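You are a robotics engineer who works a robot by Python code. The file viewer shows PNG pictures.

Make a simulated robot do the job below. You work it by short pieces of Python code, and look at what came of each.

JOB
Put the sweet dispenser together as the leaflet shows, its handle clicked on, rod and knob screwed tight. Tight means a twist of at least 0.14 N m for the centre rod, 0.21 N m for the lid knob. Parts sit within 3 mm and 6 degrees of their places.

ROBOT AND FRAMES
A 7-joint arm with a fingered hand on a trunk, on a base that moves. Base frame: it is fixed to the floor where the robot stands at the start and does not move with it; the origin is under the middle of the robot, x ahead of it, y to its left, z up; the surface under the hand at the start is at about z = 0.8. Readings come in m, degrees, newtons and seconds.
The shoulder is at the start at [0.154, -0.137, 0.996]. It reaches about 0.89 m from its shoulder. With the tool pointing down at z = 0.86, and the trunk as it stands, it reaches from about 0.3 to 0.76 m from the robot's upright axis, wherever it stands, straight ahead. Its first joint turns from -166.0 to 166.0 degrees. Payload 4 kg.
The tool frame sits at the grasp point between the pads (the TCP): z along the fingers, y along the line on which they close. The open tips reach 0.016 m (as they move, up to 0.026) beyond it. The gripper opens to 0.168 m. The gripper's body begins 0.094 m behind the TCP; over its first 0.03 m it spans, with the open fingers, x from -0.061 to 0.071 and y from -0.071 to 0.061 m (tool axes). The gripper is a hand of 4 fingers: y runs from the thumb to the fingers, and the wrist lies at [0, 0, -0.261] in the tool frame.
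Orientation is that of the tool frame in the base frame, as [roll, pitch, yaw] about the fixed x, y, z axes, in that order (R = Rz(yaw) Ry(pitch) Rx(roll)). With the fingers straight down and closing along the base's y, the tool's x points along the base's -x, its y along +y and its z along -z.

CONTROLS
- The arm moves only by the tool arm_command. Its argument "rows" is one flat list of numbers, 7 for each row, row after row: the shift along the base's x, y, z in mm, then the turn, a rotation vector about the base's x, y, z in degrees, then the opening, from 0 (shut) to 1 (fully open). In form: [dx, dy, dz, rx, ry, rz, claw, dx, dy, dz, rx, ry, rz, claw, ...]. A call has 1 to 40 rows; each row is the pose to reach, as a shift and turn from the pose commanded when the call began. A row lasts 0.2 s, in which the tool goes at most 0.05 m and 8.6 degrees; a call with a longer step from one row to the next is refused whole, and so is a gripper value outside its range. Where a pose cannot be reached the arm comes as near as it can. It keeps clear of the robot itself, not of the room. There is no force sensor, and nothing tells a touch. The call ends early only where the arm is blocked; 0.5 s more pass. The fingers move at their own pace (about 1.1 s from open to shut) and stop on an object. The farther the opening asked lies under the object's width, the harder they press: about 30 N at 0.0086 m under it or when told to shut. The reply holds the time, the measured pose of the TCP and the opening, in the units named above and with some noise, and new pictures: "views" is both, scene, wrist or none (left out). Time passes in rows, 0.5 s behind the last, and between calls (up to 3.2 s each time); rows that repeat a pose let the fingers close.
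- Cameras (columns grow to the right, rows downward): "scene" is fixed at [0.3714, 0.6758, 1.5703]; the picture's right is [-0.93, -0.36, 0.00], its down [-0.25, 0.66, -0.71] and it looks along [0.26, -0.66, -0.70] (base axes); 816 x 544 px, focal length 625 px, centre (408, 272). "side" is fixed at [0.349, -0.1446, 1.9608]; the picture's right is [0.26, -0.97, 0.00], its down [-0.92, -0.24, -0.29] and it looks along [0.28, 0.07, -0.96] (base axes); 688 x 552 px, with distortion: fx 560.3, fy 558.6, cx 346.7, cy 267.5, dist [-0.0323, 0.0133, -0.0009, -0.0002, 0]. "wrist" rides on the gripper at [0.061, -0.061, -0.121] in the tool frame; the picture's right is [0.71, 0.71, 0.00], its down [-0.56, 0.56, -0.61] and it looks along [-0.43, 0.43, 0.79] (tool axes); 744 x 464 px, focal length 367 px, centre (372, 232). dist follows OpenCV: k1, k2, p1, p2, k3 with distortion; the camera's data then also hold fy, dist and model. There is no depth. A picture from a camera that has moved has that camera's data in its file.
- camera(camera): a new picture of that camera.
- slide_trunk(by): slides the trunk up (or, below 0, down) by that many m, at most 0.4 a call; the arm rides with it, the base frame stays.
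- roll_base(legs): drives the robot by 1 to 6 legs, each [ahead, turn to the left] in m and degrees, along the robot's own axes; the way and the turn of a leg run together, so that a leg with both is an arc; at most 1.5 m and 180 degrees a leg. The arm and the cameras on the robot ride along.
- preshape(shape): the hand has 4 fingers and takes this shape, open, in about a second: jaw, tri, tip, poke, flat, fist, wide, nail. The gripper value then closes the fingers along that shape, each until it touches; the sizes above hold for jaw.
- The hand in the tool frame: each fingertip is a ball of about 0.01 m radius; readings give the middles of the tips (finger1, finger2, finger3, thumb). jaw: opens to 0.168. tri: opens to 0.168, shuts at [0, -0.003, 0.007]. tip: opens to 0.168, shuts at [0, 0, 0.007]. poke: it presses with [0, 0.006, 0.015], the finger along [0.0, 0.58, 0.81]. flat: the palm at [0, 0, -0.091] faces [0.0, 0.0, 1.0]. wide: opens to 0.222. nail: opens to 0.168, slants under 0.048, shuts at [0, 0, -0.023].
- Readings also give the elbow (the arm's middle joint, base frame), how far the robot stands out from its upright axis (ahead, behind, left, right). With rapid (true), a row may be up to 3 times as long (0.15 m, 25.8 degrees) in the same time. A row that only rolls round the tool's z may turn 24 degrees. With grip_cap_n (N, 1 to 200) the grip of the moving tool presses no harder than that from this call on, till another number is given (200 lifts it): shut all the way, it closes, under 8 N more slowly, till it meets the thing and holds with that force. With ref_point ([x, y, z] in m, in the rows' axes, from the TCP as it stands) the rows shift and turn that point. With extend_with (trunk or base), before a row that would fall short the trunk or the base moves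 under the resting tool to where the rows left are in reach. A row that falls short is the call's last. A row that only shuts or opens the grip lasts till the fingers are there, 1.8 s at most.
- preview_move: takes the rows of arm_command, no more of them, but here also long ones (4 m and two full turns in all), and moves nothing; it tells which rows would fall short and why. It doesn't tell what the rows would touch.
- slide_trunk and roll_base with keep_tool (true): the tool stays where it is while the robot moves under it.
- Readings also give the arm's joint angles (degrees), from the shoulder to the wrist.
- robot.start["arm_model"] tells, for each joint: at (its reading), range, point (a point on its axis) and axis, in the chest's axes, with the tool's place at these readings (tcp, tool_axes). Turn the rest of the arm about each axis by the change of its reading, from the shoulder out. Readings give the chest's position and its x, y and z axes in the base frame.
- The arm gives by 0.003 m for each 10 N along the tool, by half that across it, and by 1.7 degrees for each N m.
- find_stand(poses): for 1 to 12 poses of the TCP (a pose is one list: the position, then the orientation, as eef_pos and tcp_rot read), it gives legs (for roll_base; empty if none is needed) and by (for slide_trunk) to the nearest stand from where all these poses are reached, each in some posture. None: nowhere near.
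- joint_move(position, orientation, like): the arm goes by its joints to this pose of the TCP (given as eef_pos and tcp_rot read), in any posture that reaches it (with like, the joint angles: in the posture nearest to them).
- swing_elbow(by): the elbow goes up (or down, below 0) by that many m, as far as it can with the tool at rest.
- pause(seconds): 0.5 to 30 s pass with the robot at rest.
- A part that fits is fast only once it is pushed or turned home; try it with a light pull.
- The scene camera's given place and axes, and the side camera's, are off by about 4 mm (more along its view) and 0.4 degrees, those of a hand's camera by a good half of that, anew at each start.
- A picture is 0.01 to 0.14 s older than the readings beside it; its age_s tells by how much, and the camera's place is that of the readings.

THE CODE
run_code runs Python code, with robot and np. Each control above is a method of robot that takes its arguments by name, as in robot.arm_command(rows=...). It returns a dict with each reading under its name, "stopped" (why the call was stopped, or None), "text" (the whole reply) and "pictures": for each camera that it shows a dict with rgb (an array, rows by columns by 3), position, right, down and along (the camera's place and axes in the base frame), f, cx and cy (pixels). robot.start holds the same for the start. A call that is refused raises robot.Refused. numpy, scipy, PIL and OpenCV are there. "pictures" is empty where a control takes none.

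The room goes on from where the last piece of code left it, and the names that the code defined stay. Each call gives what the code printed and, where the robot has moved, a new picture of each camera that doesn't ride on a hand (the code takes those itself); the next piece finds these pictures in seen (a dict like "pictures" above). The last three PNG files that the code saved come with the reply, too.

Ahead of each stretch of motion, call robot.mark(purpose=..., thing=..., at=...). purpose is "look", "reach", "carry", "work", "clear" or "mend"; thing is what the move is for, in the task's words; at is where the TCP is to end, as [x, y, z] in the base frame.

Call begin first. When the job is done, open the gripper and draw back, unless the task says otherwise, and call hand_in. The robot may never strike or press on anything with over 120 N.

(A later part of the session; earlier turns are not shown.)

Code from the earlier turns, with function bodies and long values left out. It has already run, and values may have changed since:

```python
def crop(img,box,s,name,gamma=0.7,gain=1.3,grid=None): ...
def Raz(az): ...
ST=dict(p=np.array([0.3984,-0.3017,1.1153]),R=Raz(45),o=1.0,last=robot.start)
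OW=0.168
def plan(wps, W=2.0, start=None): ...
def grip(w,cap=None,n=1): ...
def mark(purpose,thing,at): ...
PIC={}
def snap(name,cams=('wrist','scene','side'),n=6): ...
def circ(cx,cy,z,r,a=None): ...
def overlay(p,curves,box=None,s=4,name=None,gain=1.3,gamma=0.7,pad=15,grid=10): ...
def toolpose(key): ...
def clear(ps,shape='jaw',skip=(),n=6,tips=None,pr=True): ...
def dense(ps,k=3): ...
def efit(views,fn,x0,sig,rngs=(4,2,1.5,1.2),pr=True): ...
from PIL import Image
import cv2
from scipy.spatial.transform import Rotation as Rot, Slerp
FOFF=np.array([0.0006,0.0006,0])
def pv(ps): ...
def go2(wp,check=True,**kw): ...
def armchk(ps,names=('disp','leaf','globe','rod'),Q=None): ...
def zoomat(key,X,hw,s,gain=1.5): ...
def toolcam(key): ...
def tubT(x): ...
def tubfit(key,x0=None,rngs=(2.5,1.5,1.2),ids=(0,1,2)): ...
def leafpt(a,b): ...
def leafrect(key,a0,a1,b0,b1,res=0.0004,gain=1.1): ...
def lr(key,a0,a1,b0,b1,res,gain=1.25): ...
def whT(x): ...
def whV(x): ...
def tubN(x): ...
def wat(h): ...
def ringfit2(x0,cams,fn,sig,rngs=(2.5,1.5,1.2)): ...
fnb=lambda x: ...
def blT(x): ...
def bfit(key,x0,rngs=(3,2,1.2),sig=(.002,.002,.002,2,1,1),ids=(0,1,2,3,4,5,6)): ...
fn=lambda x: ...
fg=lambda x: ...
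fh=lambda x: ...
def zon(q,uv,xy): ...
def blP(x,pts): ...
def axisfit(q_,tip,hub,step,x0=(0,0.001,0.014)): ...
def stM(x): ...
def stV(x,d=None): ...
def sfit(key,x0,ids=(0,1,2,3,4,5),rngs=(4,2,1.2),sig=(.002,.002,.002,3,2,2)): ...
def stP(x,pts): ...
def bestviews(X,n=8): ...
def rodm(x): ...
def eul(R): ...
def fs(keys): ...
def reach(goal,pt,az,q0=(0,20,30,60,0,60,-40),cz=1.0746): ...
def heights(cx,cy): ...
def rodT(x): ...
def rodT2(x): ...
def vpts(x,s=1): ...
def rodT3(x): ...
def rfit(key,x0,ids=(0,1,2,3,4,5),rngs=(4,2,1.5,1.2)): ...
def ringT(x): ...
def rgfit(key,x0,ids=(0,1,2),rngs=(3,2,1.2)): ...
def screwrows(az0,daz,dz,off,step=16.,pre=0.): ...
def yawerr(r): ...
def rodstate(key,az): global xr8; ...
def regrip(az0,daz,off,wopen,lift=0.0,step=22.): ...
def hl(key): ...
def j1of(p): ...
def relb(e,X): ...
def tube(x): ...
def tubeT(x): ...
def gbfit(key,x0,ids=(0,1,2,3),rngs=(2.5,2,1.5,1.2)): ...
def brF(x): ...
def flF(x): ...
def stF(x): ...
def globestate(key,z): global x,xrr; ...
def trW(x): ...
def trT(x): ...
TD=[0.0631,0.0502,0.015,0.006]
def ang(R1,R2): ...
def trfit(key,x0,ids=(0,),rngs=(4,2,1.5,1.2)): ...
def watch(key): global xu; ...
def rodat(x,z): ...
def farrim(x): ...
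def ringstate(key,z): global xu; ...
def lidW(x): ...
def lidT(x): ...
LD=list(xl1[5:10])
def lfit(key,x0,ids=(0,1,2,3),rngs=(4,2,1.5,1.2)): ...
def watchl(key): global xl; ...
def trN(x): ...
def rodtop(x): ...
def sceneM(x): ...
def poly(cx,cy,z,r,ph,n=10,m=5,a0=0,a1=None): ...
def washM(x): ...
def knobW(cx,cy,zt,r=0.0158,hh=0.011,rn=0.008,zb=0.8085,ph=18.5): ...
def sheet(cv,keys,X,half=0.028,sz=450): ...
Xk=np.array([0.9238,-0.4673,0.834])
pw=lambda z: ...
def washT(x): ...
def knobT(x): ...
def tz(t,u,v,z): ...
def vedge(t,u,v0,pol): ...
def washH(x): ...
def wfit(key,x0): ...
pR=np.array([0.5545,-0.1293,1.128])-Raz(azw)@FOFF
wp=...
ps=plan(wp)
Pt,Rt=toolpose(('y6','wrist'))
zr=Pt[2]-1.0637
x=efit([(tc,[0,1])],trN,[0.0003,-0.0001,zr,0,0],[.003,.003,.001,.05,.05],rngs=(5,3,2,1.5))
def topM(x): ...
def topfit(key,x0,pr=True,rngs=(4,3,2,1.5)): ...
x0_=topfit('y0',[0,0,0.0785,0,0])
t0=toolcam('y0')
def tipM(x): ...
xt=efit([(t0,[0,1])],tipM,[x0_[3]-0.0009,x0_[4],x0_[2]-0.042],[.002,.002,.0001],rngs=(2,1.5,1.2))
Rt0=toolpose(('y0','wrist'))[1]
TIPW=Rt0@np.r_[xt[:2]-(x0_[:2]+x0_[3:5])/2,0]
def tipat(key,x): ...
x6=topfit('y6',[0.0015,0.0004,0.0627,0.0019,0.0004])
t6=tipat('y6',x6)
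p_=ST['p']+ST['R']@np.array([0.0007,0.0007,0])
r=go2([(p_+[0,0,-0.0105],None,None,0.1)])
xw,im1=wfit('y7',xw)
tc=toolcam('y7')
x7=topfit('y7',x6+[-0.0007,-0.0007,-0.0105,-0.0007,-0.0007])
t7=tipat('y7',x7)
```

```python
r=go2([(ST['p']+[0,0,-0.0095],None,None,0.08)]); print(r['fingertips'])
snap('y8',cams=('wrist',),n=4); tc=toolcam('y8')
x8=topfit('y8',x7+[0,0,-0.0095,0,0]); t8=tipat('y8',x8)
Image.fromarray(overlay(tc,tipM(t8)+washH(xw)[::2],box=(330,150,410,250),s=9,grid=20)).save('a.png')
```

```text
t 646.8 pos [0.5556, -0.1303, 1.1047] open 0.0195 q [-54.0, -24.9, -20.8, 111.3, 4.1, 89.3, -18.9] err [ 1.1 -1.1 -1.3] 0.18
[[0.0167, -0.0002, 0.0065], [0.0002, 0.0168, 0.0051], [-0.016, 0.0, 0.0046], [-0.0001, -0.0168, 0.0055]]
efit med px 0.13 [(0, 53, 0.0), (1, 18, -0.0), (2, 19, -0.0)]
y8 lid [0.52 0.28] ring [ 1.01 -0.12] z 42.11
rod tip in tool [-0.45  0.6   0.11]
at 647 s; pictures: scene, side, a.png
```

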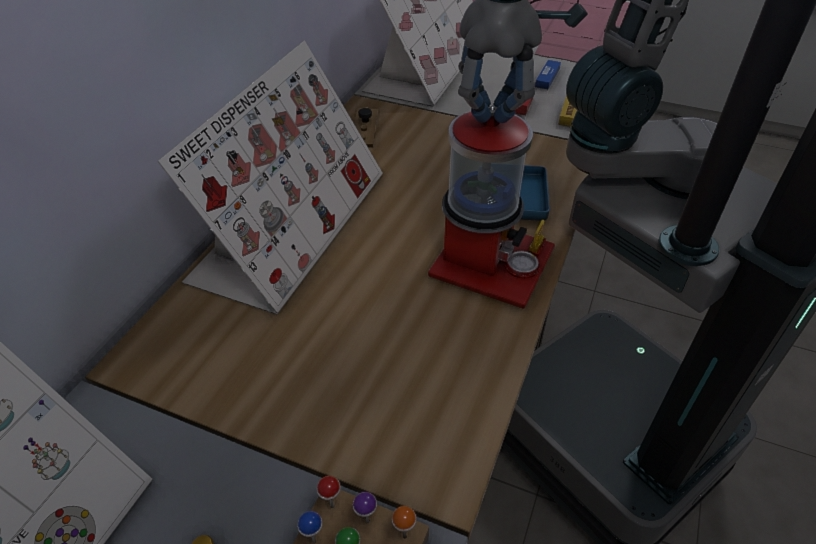

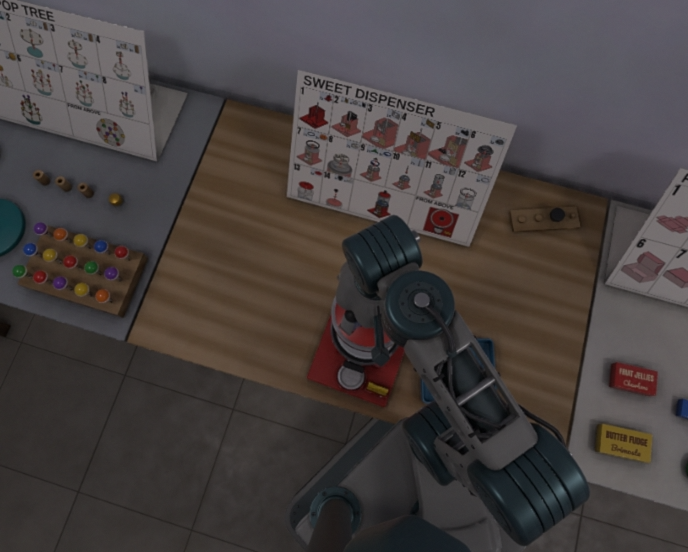

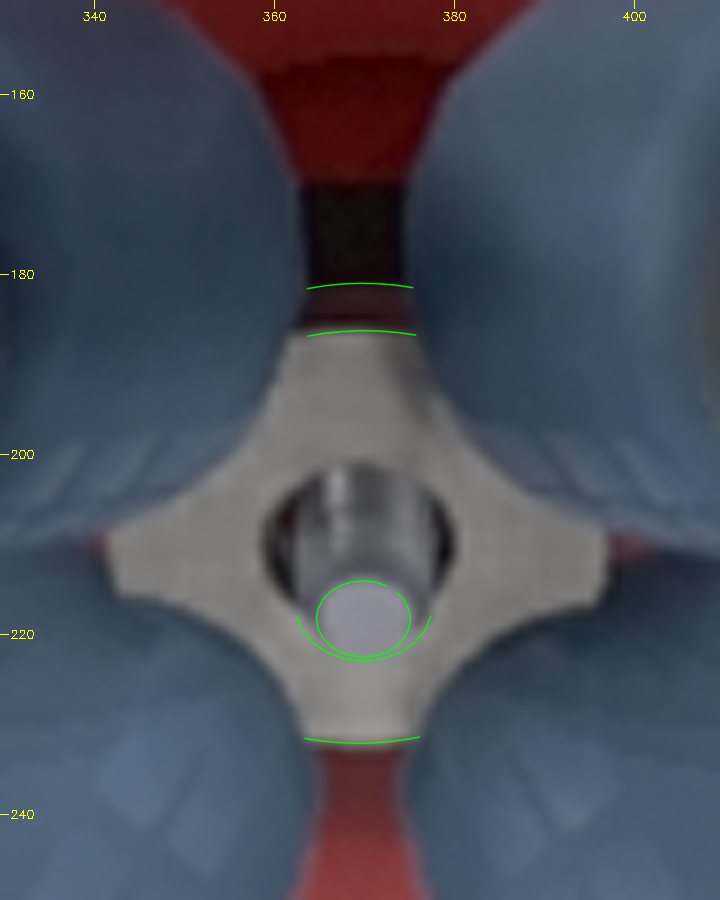

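```python
azk=107.7; Rk=Raz(azk)
pk=lambda z:np.array([Xk[0]-0.0003,Xk[1]-0.0001,z])-Rk@FOFF
p0=ST['p'].copy(); st_=dict(p=p0+[0,0,0.036],R=ST['R'],o=0.05/OW)
wp=[([0.66,-0.26,1.135],Raz(45),0.05,0.9),([0.85,-0.43,0.96],Raz(100),0.048,0.9),(pk(0.90),Rk,0.046,0.6),(pk(0.868),Rk,0.046,0.4)]
ps=plan(wp,start=st_); print(len(ps),pv([(st_['p'],st_['R'],st_['o'])]+ps)[:200])
clear(ps+[(pk(0.8355),Rk,0.046/OW)],skip=('washer',))
armchk(ps,names=('disp','leaf','globe','rod','leaf3'))
tc=toolcam('y2')
def knob3(x):
    cx,cy,z,ph,r,hh=x; return poly(cx,cy,z,r,ph)+poly(cx,cy,z+hh,r,ph)
x=np.array([-0.0282,-0.0282,-0.0069,26,0.0155,0.009])
Image.fromarray(np.hstack([overlay(tc,knob3(x),box=(215,175,325,270),s=7,gain=2.5,grid=20),crop(tc['rgb'],(215,175,325,270),7,None,gain=3)])).save('a.png')
```

```text
20 every row is in reach
fingertips at the last pose, as now bent (base frame): [[0.918, -0.483, 0.861], [0.91, -0.46, 0.861], [0.933, -0.454, 0.862], [0.94, -0.476, 0.861]]
clear: knob 6.6(r20,f3), rack 9.8(r20,f1), table 18.8(r20,f0), rod 22.3(r1,f0), apron 43.3(r20,f0), wall 44.7(r18,f3)
arm: {'disp': (194, 19, 5), 'leaf': (103, 19, 15), 'globe': (164, 19, 5), 'rod': (220, 19, 5), 'leaf3': (117, 19, 15)} ik err 0.0 margin [111. 110.  60.  44.  84.  18.  13.] end [ -12.  -13.   58.   50.   -0.   72. -159.]
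at 647 s; pictures: scene, side, a.png
```

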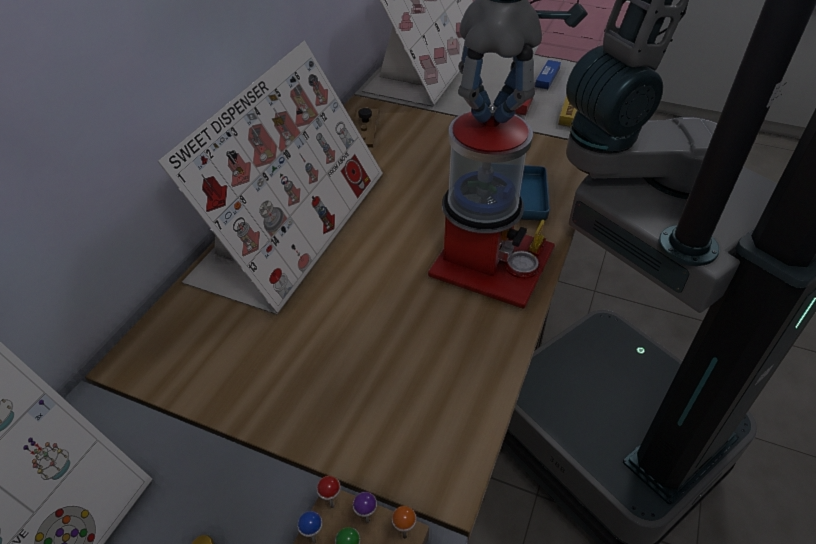

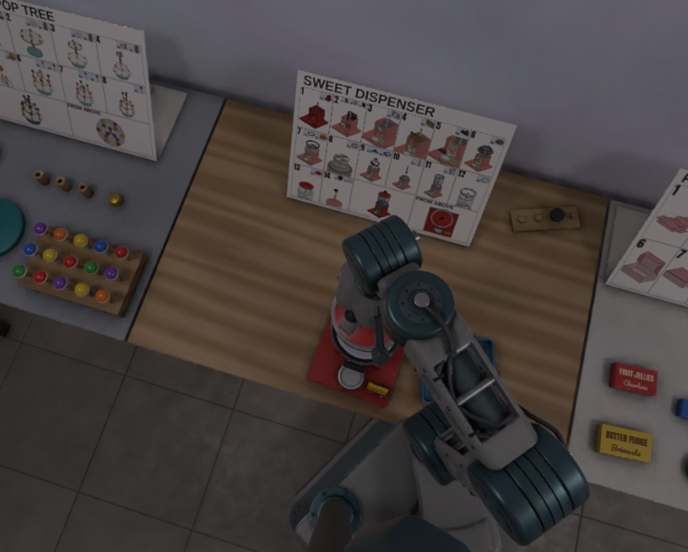

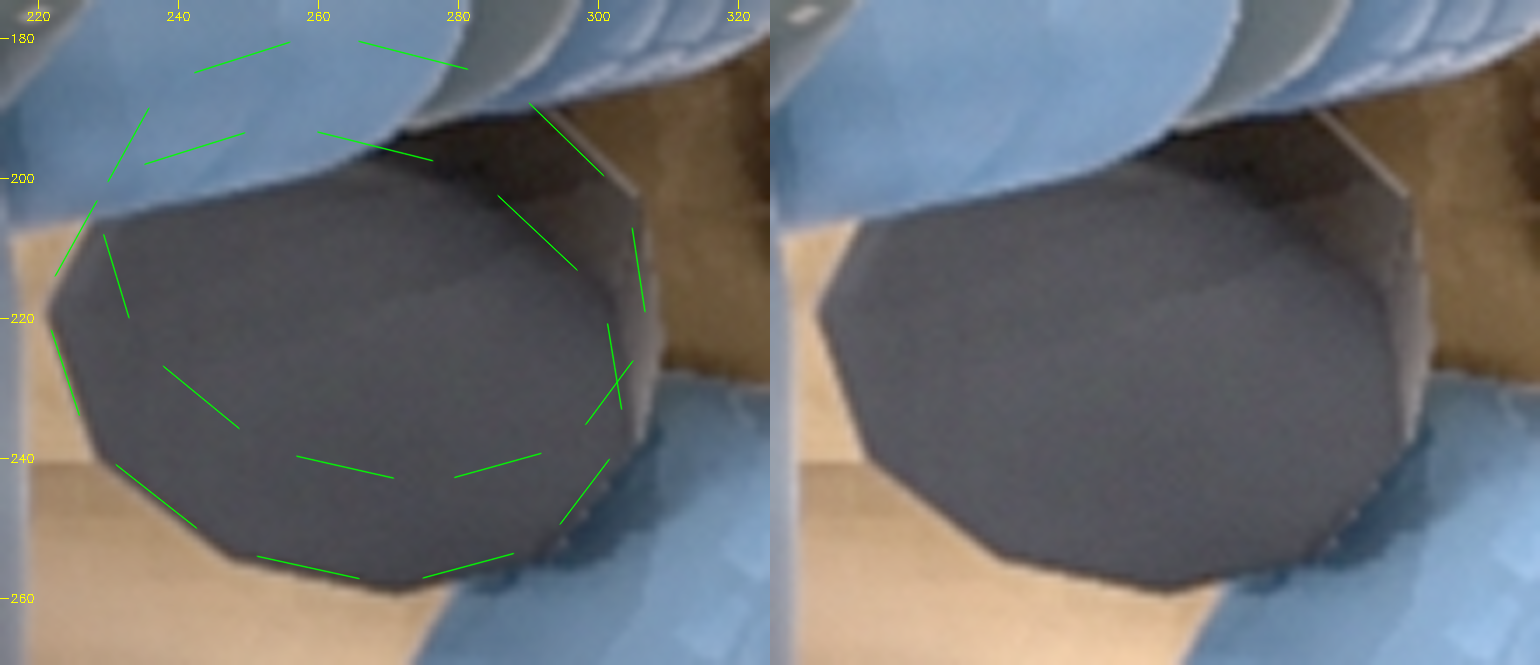

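```python
mark('clear','washer',p0+[0,0,0.036])
r=grip(0.05)
r=go2([(p0+[0,0,0.036],None,0.05,0.45)])
snap('z0',cams=('wrist','scene'),n=4)
mark('reach','lid knob',pk(0.8345))
r=go2(wp)
snap('z1'); tc=toolcam('z1')
Pt,Rt=toolpose(('z1','wrist')); k_=Rt.T@(Xk-Pt)-FOFF; print(k_*1e3)
phT=np.degrees(np.arctan2(*(Rt.T@[np.cos(np.radians(18.5)),np.sin(np.radians(18.5)),0])[1::-1]))%36; print(phT)
x=np.r_[k_,phT,0.0155,0.010]
Image.fromarray(overlay(tc,knob3(x),box=(290,90,450,250),s=6,gain=2,grid=20)).save('a.png')
Image.fromarray(np.hstack([crop(PIC['z0','wrist']['rgb'],(310,110,430,230),6,None),zoomat(('z0','scene'),[0.555,-0.127,1.095],20,18)])).save('b.png')
```

```text
t 648.2 pos [0.5555, -0.1302, 1.1048] rot [179.9, 0.1, 152.6] open 0.0501 q [-54.0, -24.9, -20.8, 111.3, 4.1, 89.3, -18.9] stopped None err mm [ 1.  -1.  -1.2] deg 0.18
tips [[0.0341, 0.0001, 0.0057], [-0.0001, 0.0349, 0.0065], [-0.0354, 0.0009, 0.0069], [-0.0001, -0.0343, 0.0068]]
t 649.3 pos [0.5556, -0.1297, 1.1412] open 0.05 q [-54.1, -23.5, -19.5, 103.0, 1.1, 96.3, -17.2] err [ 1.1 -0.5 -0.8] 0.5
t 653.7 pos [0.9259, -0.4688, 0.8664] open 0.0457 q [-11.3, -13.8, 59.0, 48.3, -1.2, 72.6, -157.6] err [ 1.6 -1.7 -1.6] 0.45
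[ 0.78598617  1.50039234 32.87815827]
8.194761623637817
at 654 s; pictures: scene, side, a.png, b.png
```

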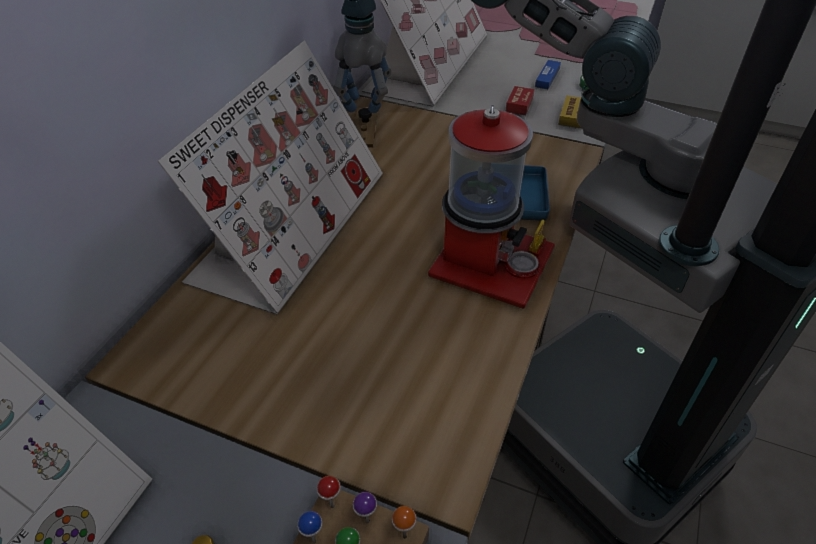

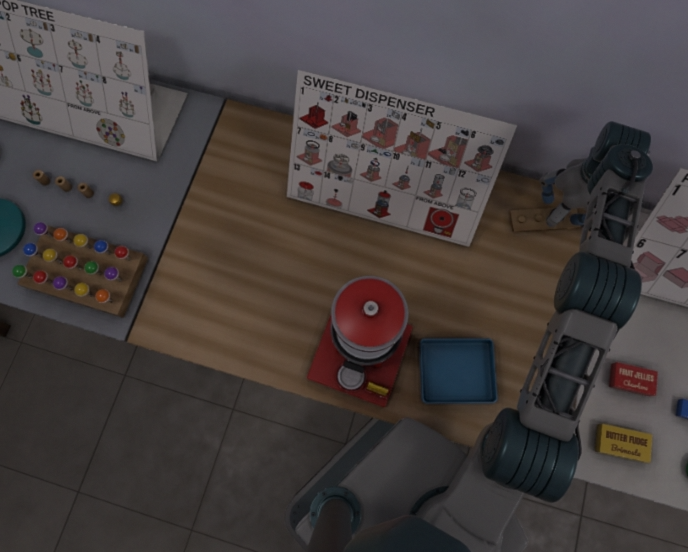

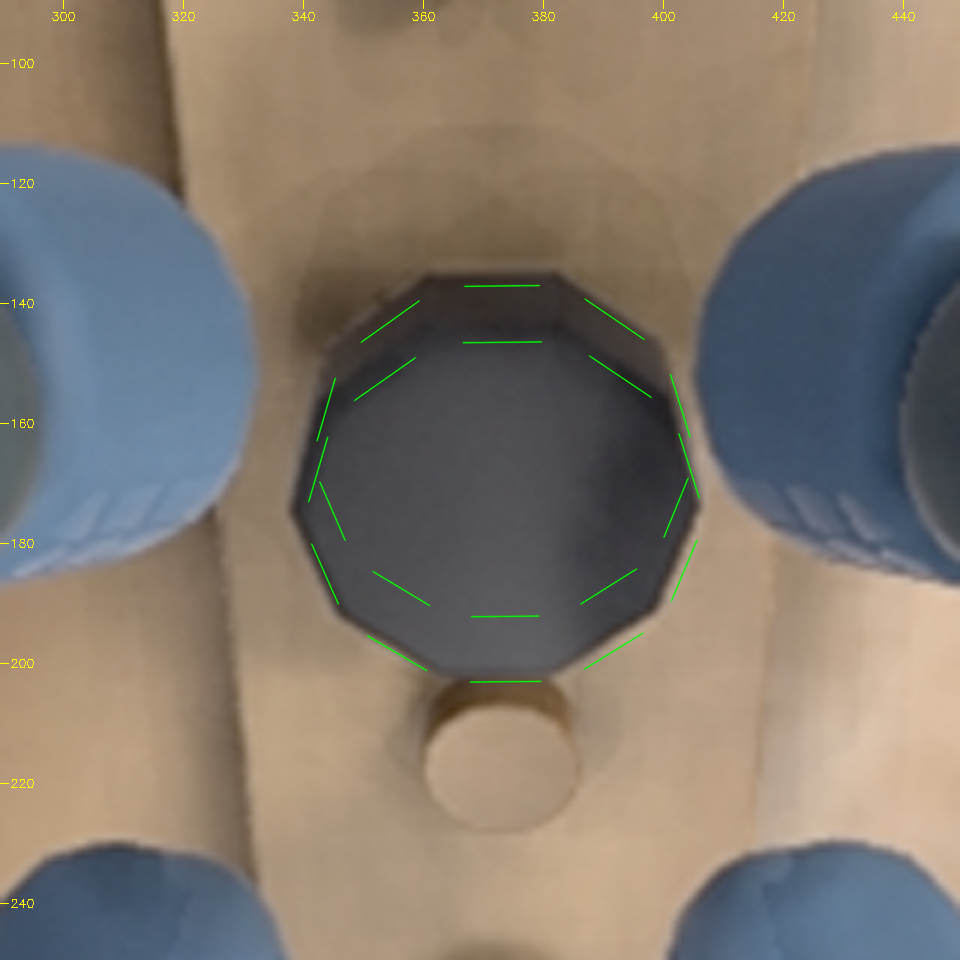

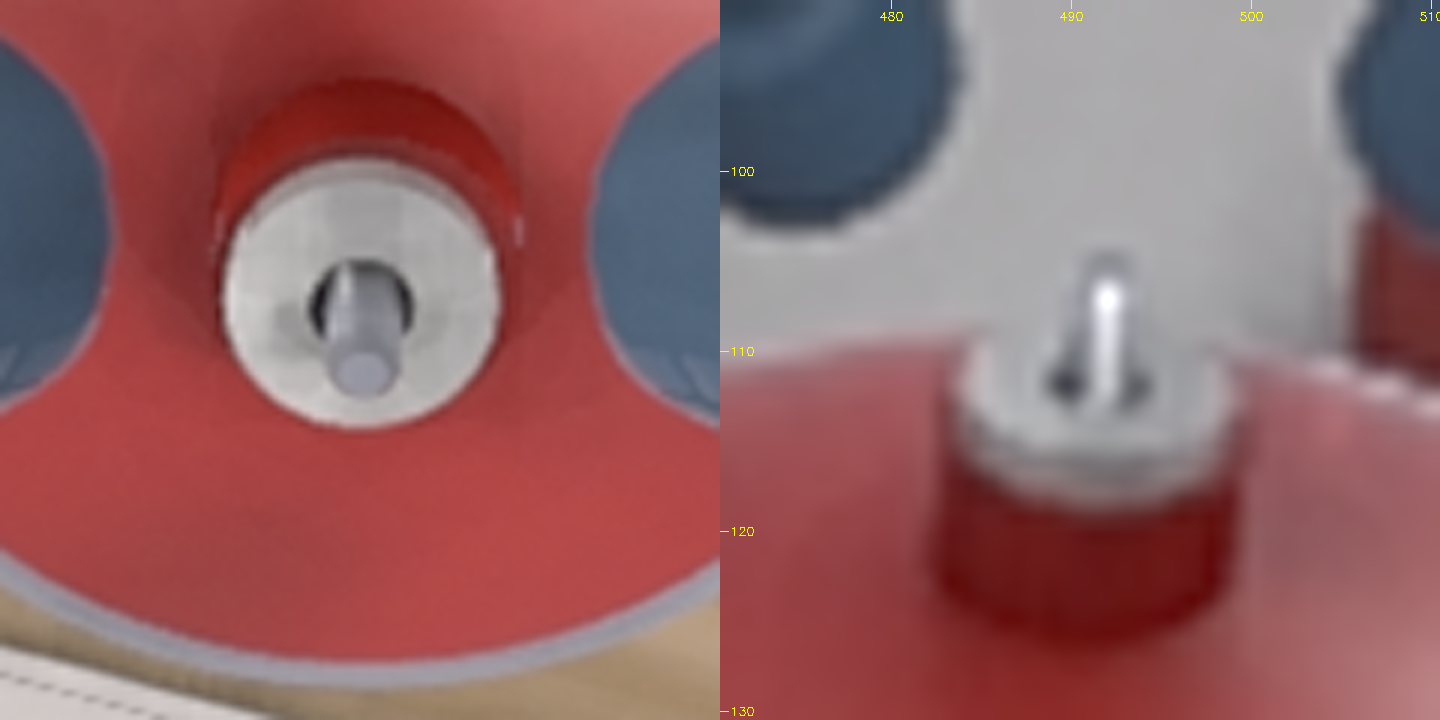

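```python
def knobS(x):
    # silhouette model: far facets' top edges, near facets' bottom edges
    cx,cy,z,ph,r,hh=x[:6]; tl=x[6:8] if len(x)>6 else (0,0); R_=Rot.from_rotvec(np.radians([tl[0],tl[1],0])).as_matrix(); o=np.array([cx,cy,z])
    return [o+c_@R_.T for c_ in poly(0,0,0,r,ph,m=7)+poly(0,0,hh,r,ph,m=7)]
def silids(ph):
    out=[]
    for k in range(10):
        a=ph+(k+0.5)*36; c_=np.cos(np.radians(a+45))
        out.append(10+k if c_>0.19 else k)
    return out
x=efit([(tc,silids(phT))],knobS,[0.0008,0.0008,k_[2]+0.0005,phT,0.016,0.010],[.003,.003,.0002,2,.001,.002],rngs=(4,2,1.5,1.2)); print((x*1e3).round(2)); xk1=x.copy()
Image.fromarray(overlay(tc,[knobS(x)[i] for i in silids(phT)],box=(320,120,420,220),s=8,gain=2,grid=20)).save('a.png')
dz=x[2]+0.005-0.0062; print(dz)
p_=ST['p']+ST['R']@np.array([x[0],x[1],0])
r=go2([(p_+[0,0,-0.006],None,0.046,0.2),(p_+[0,0,-dz],None,0.046,0.2)]); print(r['fingertips'])
snap('z2',cams=('wrist',),n=4); tc=toolcam('z2'); print(toolpose(('z1','wrist'))[0],toolpose(('z2','wrist'))[0])
x=efit([(tc,silids(phT))],knobS,np.r_[0,0,0.0012,xk1[3:]],[.003,.003,.003,2,.00002,.00002],rngs=(5,3,2,1.5,1.2)); print((x*1e3).round(2)); xk2=x.copy()
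Image.fromarray(overlay(tc,[knobS(x)[i] for i in silids(phT)],box=(300,140,440,270),s=7,gain=2,grid=20)).save('b.png')
```

```text
efit med px 0.09 [(10, 7, -0.2), (1, 7, 0.0), (2, 7, 0.2), (3, 7, -0.2), (4, 7, 0.0), (5, 7, -0.1), (16, 7, 0.1), (17, 7, 0.1), (18, 7, -0.0), (19, 7, -0.0)]
[   0.67    0.69   33.38 7972.4    15.74   10.25]
0.03217903700560755
t 655.4 pos [0.9247, -0.4685, 0.836] open 0.0457 q [-10.8, -14.5, 61.4, 50.3, -1.0, 68.3, -157.7] err [ 1.3 -1.1  0.2] 0.41
[[0.0323, 0.0001, 0.007], [-0.0002, 0.0328, 0.0073], [-0.0335, 0.0002, 0.0075], [-0.0005, -0.0327, 0.0072]]
[ 0.92628072 -0.46731387  0.86687954] [ 0.92415939 -0.46773178  0.83598243]
efit med px 0.14 [(10, 5, 0.5), (1, 5, 0.0), (2, 7, -0.2), (3, 3, -0.7), (4, 7, -0.0), (5, 7, 0.1), (16, 7, 0.1), (17, 7, -0.4), (18, 6, -0.0), (19, 4, -0.0)]
[   0.91   -0.48    0.31 7756.53   15.74   10.25]
at 655 s; pictures: scene, side, a.png, b.png
```

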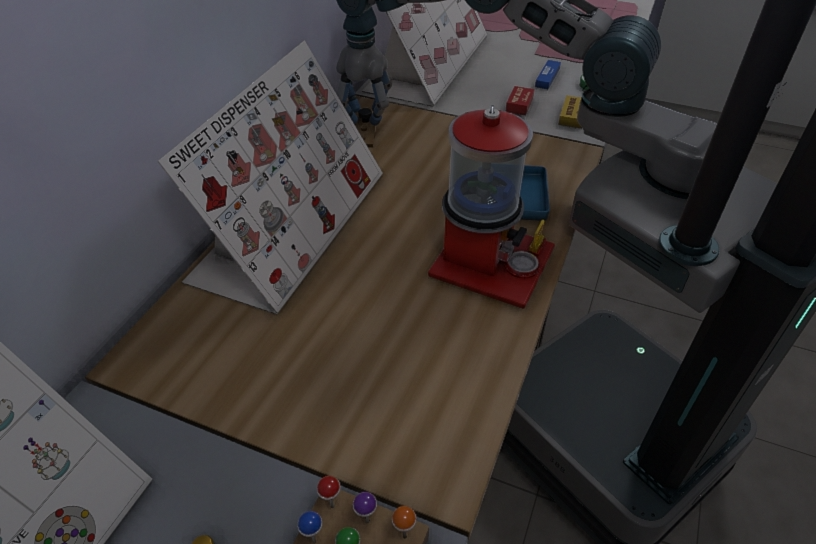

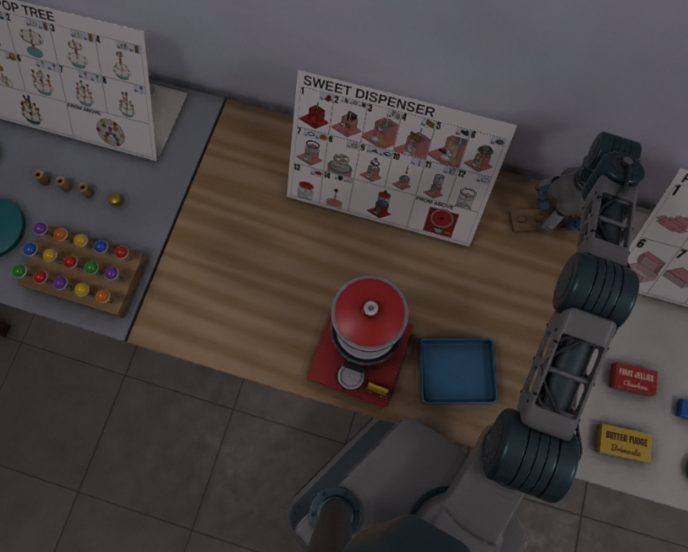

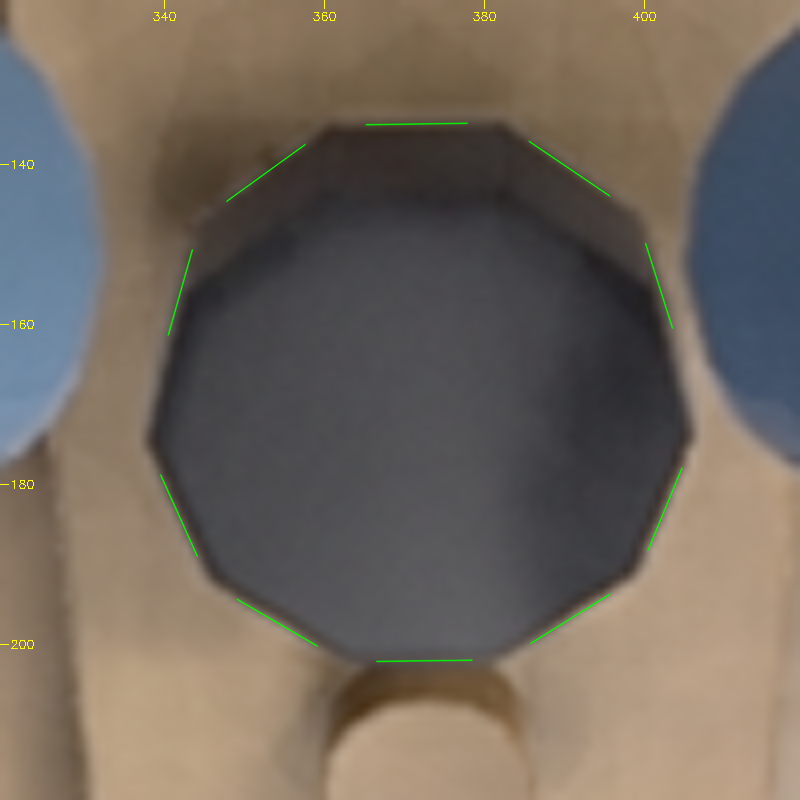

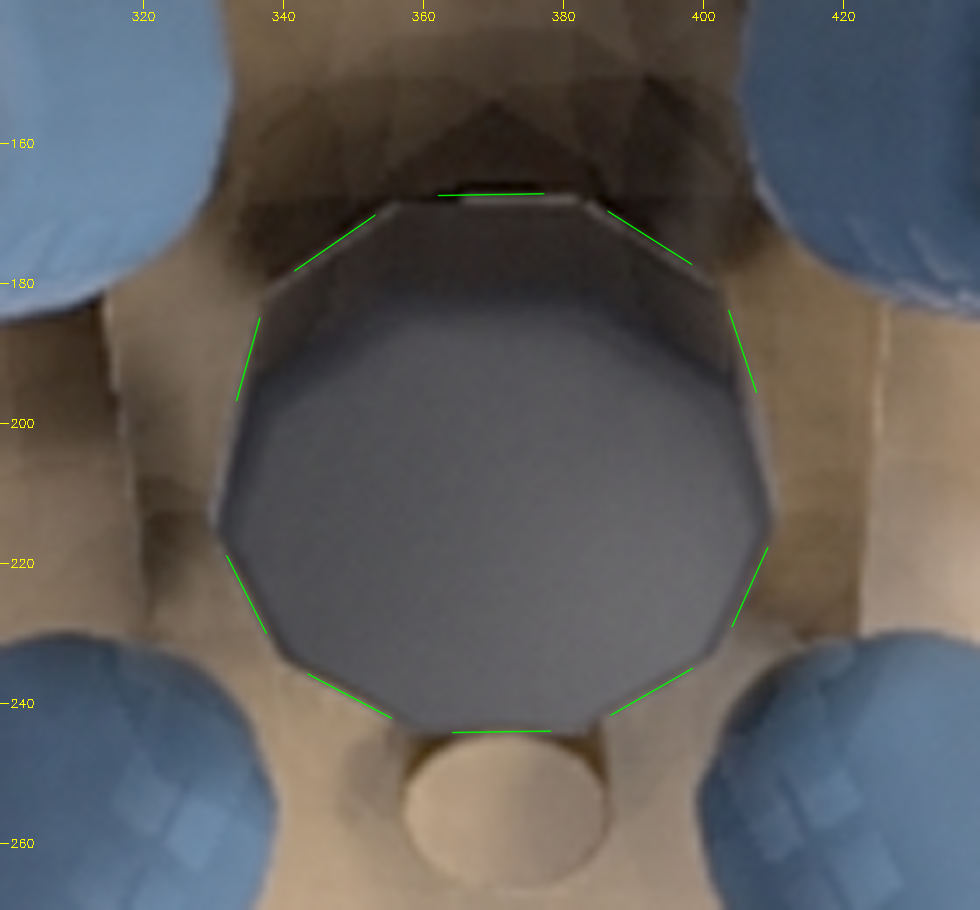

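```python
r=grip(0.0,cap=7,n=1)
r=grip(0.0,cap=14,n=3)
snap('z3',cams=('wrist','scene'),n=4); tc=toolcam('z3')
Image.fromarray(np.hstack([overlay(tc,[knobS(np.r_[0,0,0.002,xk2[3:]])[i] for i in silids(phT)],box=(300,140,440,270),s=6,gain=2,grid=20),cv2.resize(zoomat(('z3','scene'),[0.923,-0.467,0.825],20,19,gain=2.5),(780,780))])).save('b.png')
```

```text
t 656.8 pos [0.9249, -0.468, 0.8348] rot [180.0, 0.4, -117.2] open 0.0242 q [-10.8, -14.5, 61.4, 50.3, -1.0, 68.3, -157.6] stopped None err mm [ 1.5 -0.6 -1. ] deg 0.41
tips [[0.0242, -0.0005, 0.0066], [-0.0001, 0.0229, 0.0077], [-0.0219, 0.0007, 0.0077], [0.0, -0.0219, 0.0073]]
t 657.5 pos [0.9249, -0.468, 0.8347] rot [179.9, 0.3, -117.4] open 0.0238 q [-10.8, -14.5, 61.4, 50.3, -1.0, 68.3, -157.7] stopped None err mm [ 1.5 -0.6 -1.1] deg 0.33
tips [[0.0242, -0.0005, 0.0066], [-0.0001, 0.0229, 0.0077], [-0.0211, 0.0, 0.006], [0.0, -0.0219, 0.0073]]
at 658 s; pictures: scene, side, b.png
```

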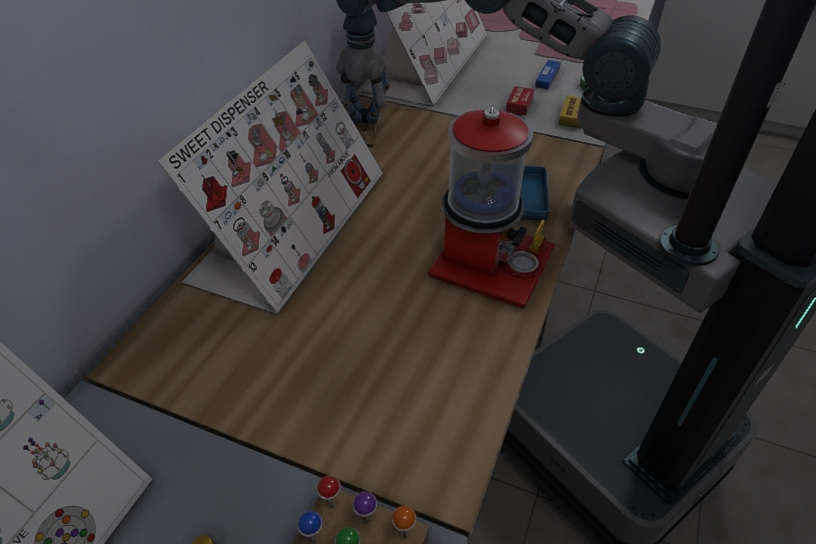

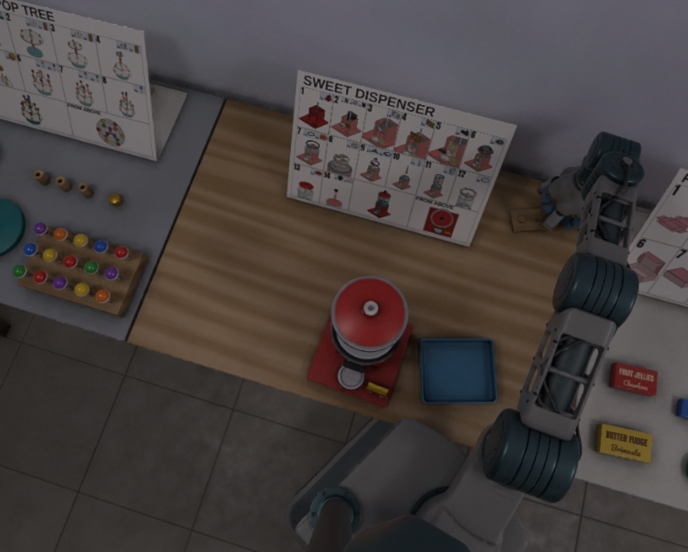

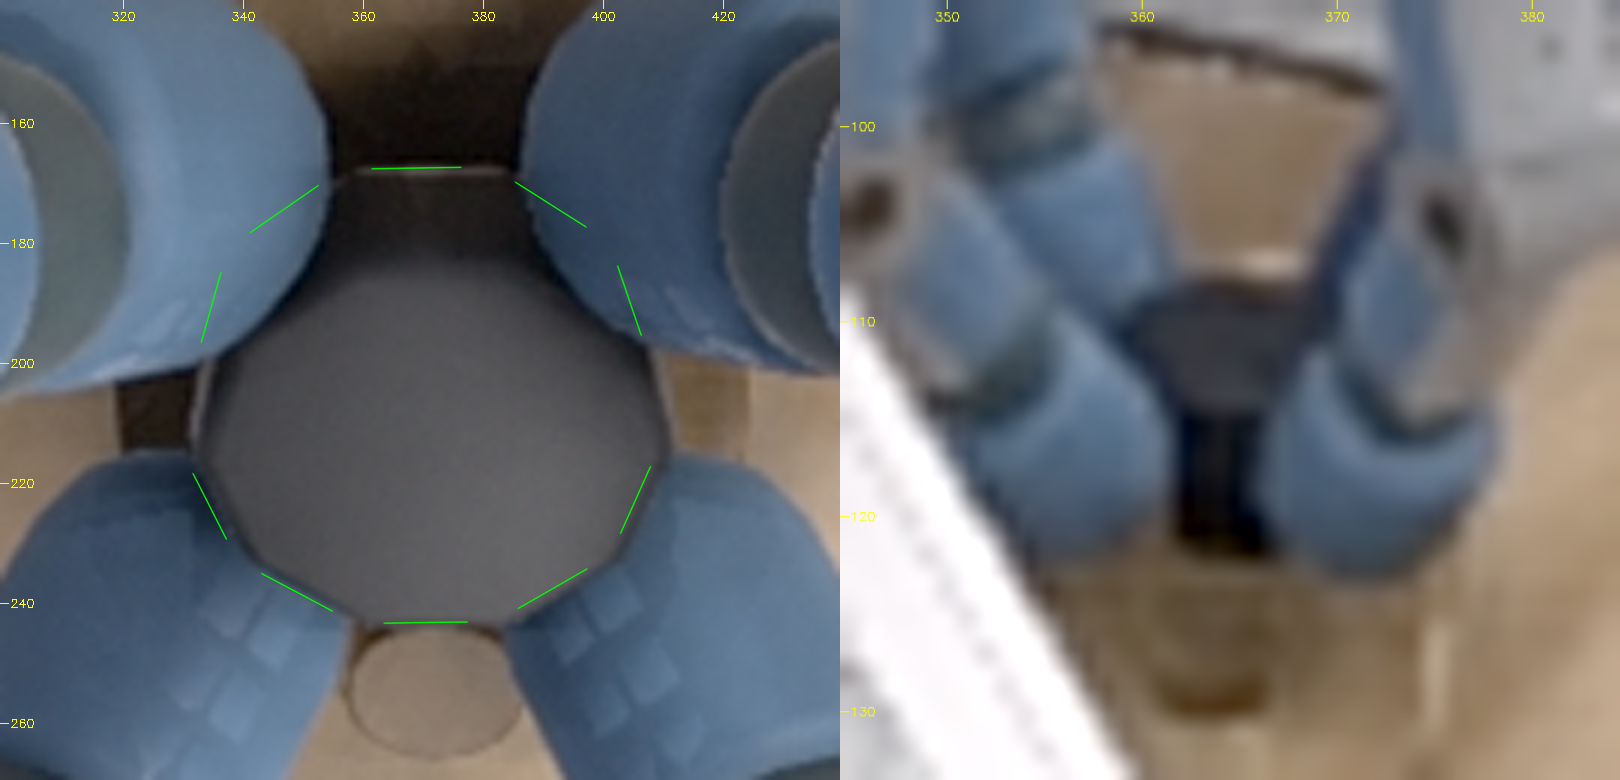

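```python
azs=105.; Rs_=Raz(azs); pS=np.array([0.5548,-0.1290,1.143])-Rs_@FOFF
mark('carry','lid knob',[pS[0],pS[1],1.123])
r=go2([(ST['p']+[0,0,0.045],None,None,0.18)]); print(r['fingertips'])
snap('z4',cams=('wrist','scene'),n=4); tc=toolcam('z4')
Image.fromarray(np.hstack([overlay(tc,[knobS(np.r_[0,0,0.002,xk2[3:]])[i] for i in silids(phT)],box=(300,140,440,270),s=6,gain=2,grid=20),cv2.resize(zoomat(('z4','scene'),[0.923,-0.467,0.868],20,19,gain=2.5),(780,780))])).save('b.png')
```

```text
t 659.6 pos [0.925, -0.4685, 0.8804] open 0.0238 q [-11.7, -13.6, 58.2, 47.1, -0.6, 74.9, -158.2] err [ 1.6 -1.1 -0.4] 0.32
[[0.0242, -0.0005, 0.0066], [-0.0001, 0.0229, 0.0077], [-0.0211, 0.0, 0.006], [0.0, -0.0219, 0.0073]]
at 660 s; pictures: scene, side, b.png
```

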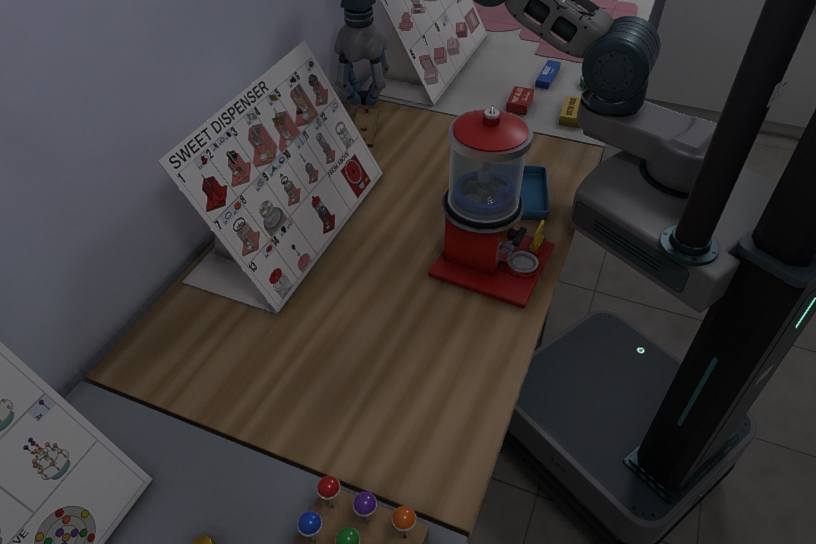

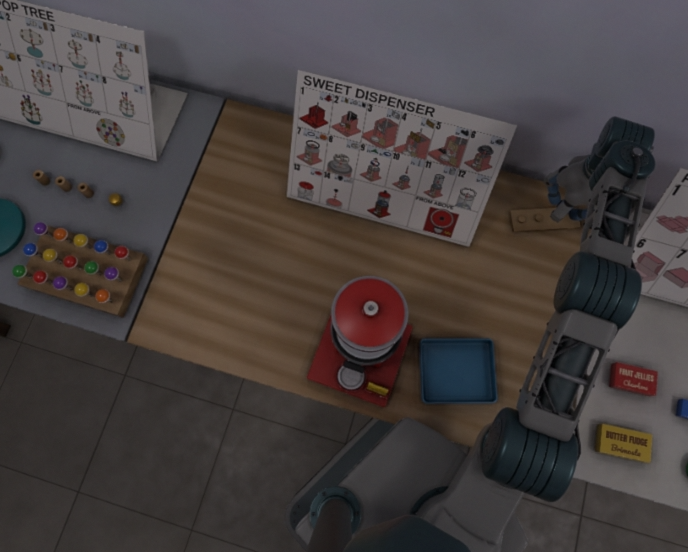

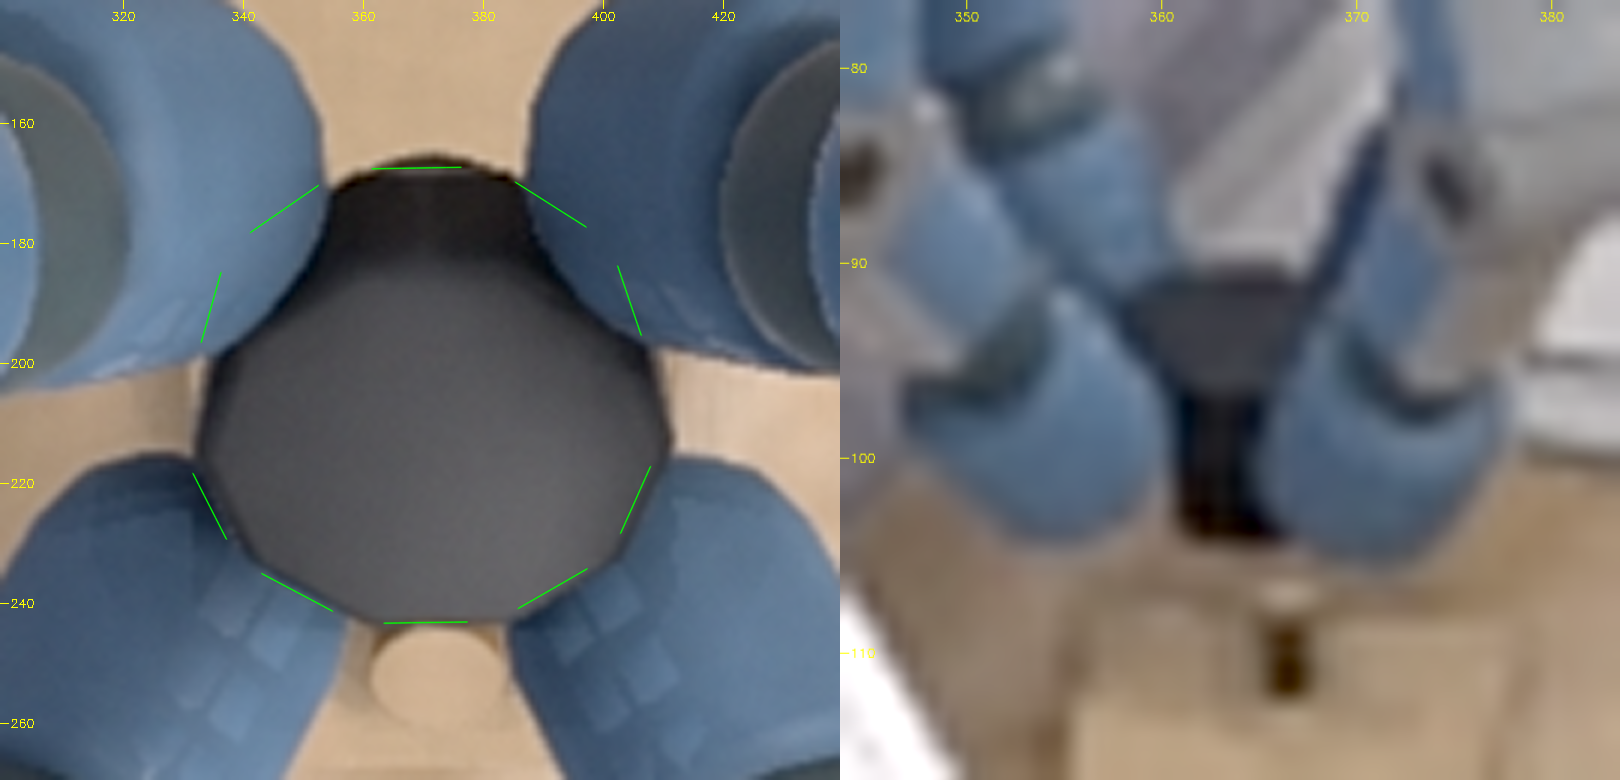

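```python
def knobH(x):
    cx,cy,z,ph,r,hh,nx,ny,rn=x
    P_=poly(cx,cy,z,r,ph,m=7); Q_=poly(cx,cy,z+hh,r,ph,m=7)
    def seg(a,b,ts): return np.array([a+(b-a)*t for t in ts])
    cn=lambda k,zz:np.array([cx+r*np.cos(np.radians(ph+36*k)),cy+r*np.sin(np.radians(ph+36*k)),zz])
    return [seg(cn(1,z),cn(2,z),[.1,.15,.2,.25]),seg(cn(6,z),cn(5,z),[.08,.12,.16,.2]),seg(cn(1,z),cn(1,z+hh),[.25,.4,.55,.7]),seg(cn(6,z),cn(6,z+hh),[.25,.4,.55,.7]),P_[3],seg(cn(8,z+hh),cn(9,z+hh),[.03,.06,.09,.12]),seg(cn(9,z+hh),cn(8,z+hh),[.03,.06,.09,.12]),circ(nx,ny,0.0265,rn,-45+np.arange(-24,25,6))]
def kfit(key,x0,ids=range(8)):
    tc=toolcam(key); x=efit([(tc,list(ids))],knobH,x0,[.002,.002,.001,1,.0002,.0005,.002,.002,.00001],rngs=(2.5,1.5,1.2)); print(key,(x*1e3).round(2)); return x,overlay(tc,knobH(x),box=(315,150,430,260),s=7,gain=2,grid=20)
xh,im0=kfit('z4',[0.0005,0.0003,0.0015,7.9,0.0158,0.0102,0.0005,0.0003,0.008])
wp=[([0.86,-0.43,0.96],None,None,0.35),([0.66,-0.26,1.15],Raz(106),None,0.4),([pS[0],pS[1],1.154],Rs_,None,0.35),([pS[0],pS[1],1.138],None,None,0.2)]
ps=plan(wp); print(len(ps)); clear(dense(ps),skip=('washer','knob')); armchk(ps,names=('disp','leaf','globe','rod','leaf3'))
r=go2(wp); print(r['fingertips'])
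snap('z5'); tc=toolcam('z5'); xh5,im1=kfit('z5',xh)
Pt,Rt=toolpose(('z5','wrist')); print(Pt)
x5=topfit('z5',[0,0,Pt[2]-1.0637,0,0],rngs=(6,4,3,2,1.5)); t5=tipat('z5',x5)
Image.fromarray(np.hstack([im0,im1])).save('a.png')
Image.fromarray(np.hstack([overlay(tc,topM(x5)+tipM(t5),box=(240,0,500,260),s=3,grid=20)[:780],cv2.resize(zoomat(('z5','scene'),[0.555,-0.127,1.108],24,16,gain=2),(780,780))])).save('b.png')
```

```text
efit med px 0.11 [(0, 4, 0.0), (1, 2, 0.5), (2, 4, 0.0), (3, 4, 0.1), (4, 5, -0.1), (5, 4, -0.1), (6, 4, 0.1), (7, 9, -0.0)]
z4 [   0.63    0.57    1.32 7743.06   15.83   10.37    0.87    0.11    8.  ]
41
clear: rod 16.3(r122,f1), wall 49.4(r0,f5), rack 56.1(r0,f0), table 65.1(r0,f0), topring 67.9(r122,f3), leaf3 70.7(r0,f6)
arm: {'disp': (130, 40, 3), 'leaf': (370, 40, 3), 'globe': (97, 40, 5), 'rod': (153, 40, 5), 'leaf3': (403, 40, 5)} ik err 0.0 margin [126.  87.  62.  48.  83.  17.  14.] end [-38. -48. -14.  98.   0.  95. -95.]
t 668.7 pos [0.5559, -0.1281, 1.1379] open 0.0001 q [-44.3, -39.0, -16.1, 101.0, 0.7, 95.1, -98.8] err [ 0.3  0.7 -0.1] 0.3
[[0.0114, 0.0008, 0.008], [-0.0004, 0.0082, 0.0073], [-0.0111, 0.0, 0.0079], [0.0004, -0.0086, 0.0071]]
efit med px 0.3 [(0, 0, None), (1, 0, None), (2, 0, None), (3, 0, None), (4, 2, -0.0), (5, 0, None), (6, 1, 0.0), (7, 3, -0.0)]
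z5 [   1.09    0.09    1.41 7719.99   15.84   10.39    1.02    0.23    8.  ]
[ 0.55719778 -0.1268512   1.13705054]
efit med px 0.14 [(0, 57, 0.1), (1, 21, -0.0), (2, 21, 0.0)]
z5 lid [0.53 0.99] ring [1.04 1.55] z 74.22
rod tip in tool [ 0.22  0.08 32.21]
at 669 s; pictures: scene, side, a.png, b.png
```

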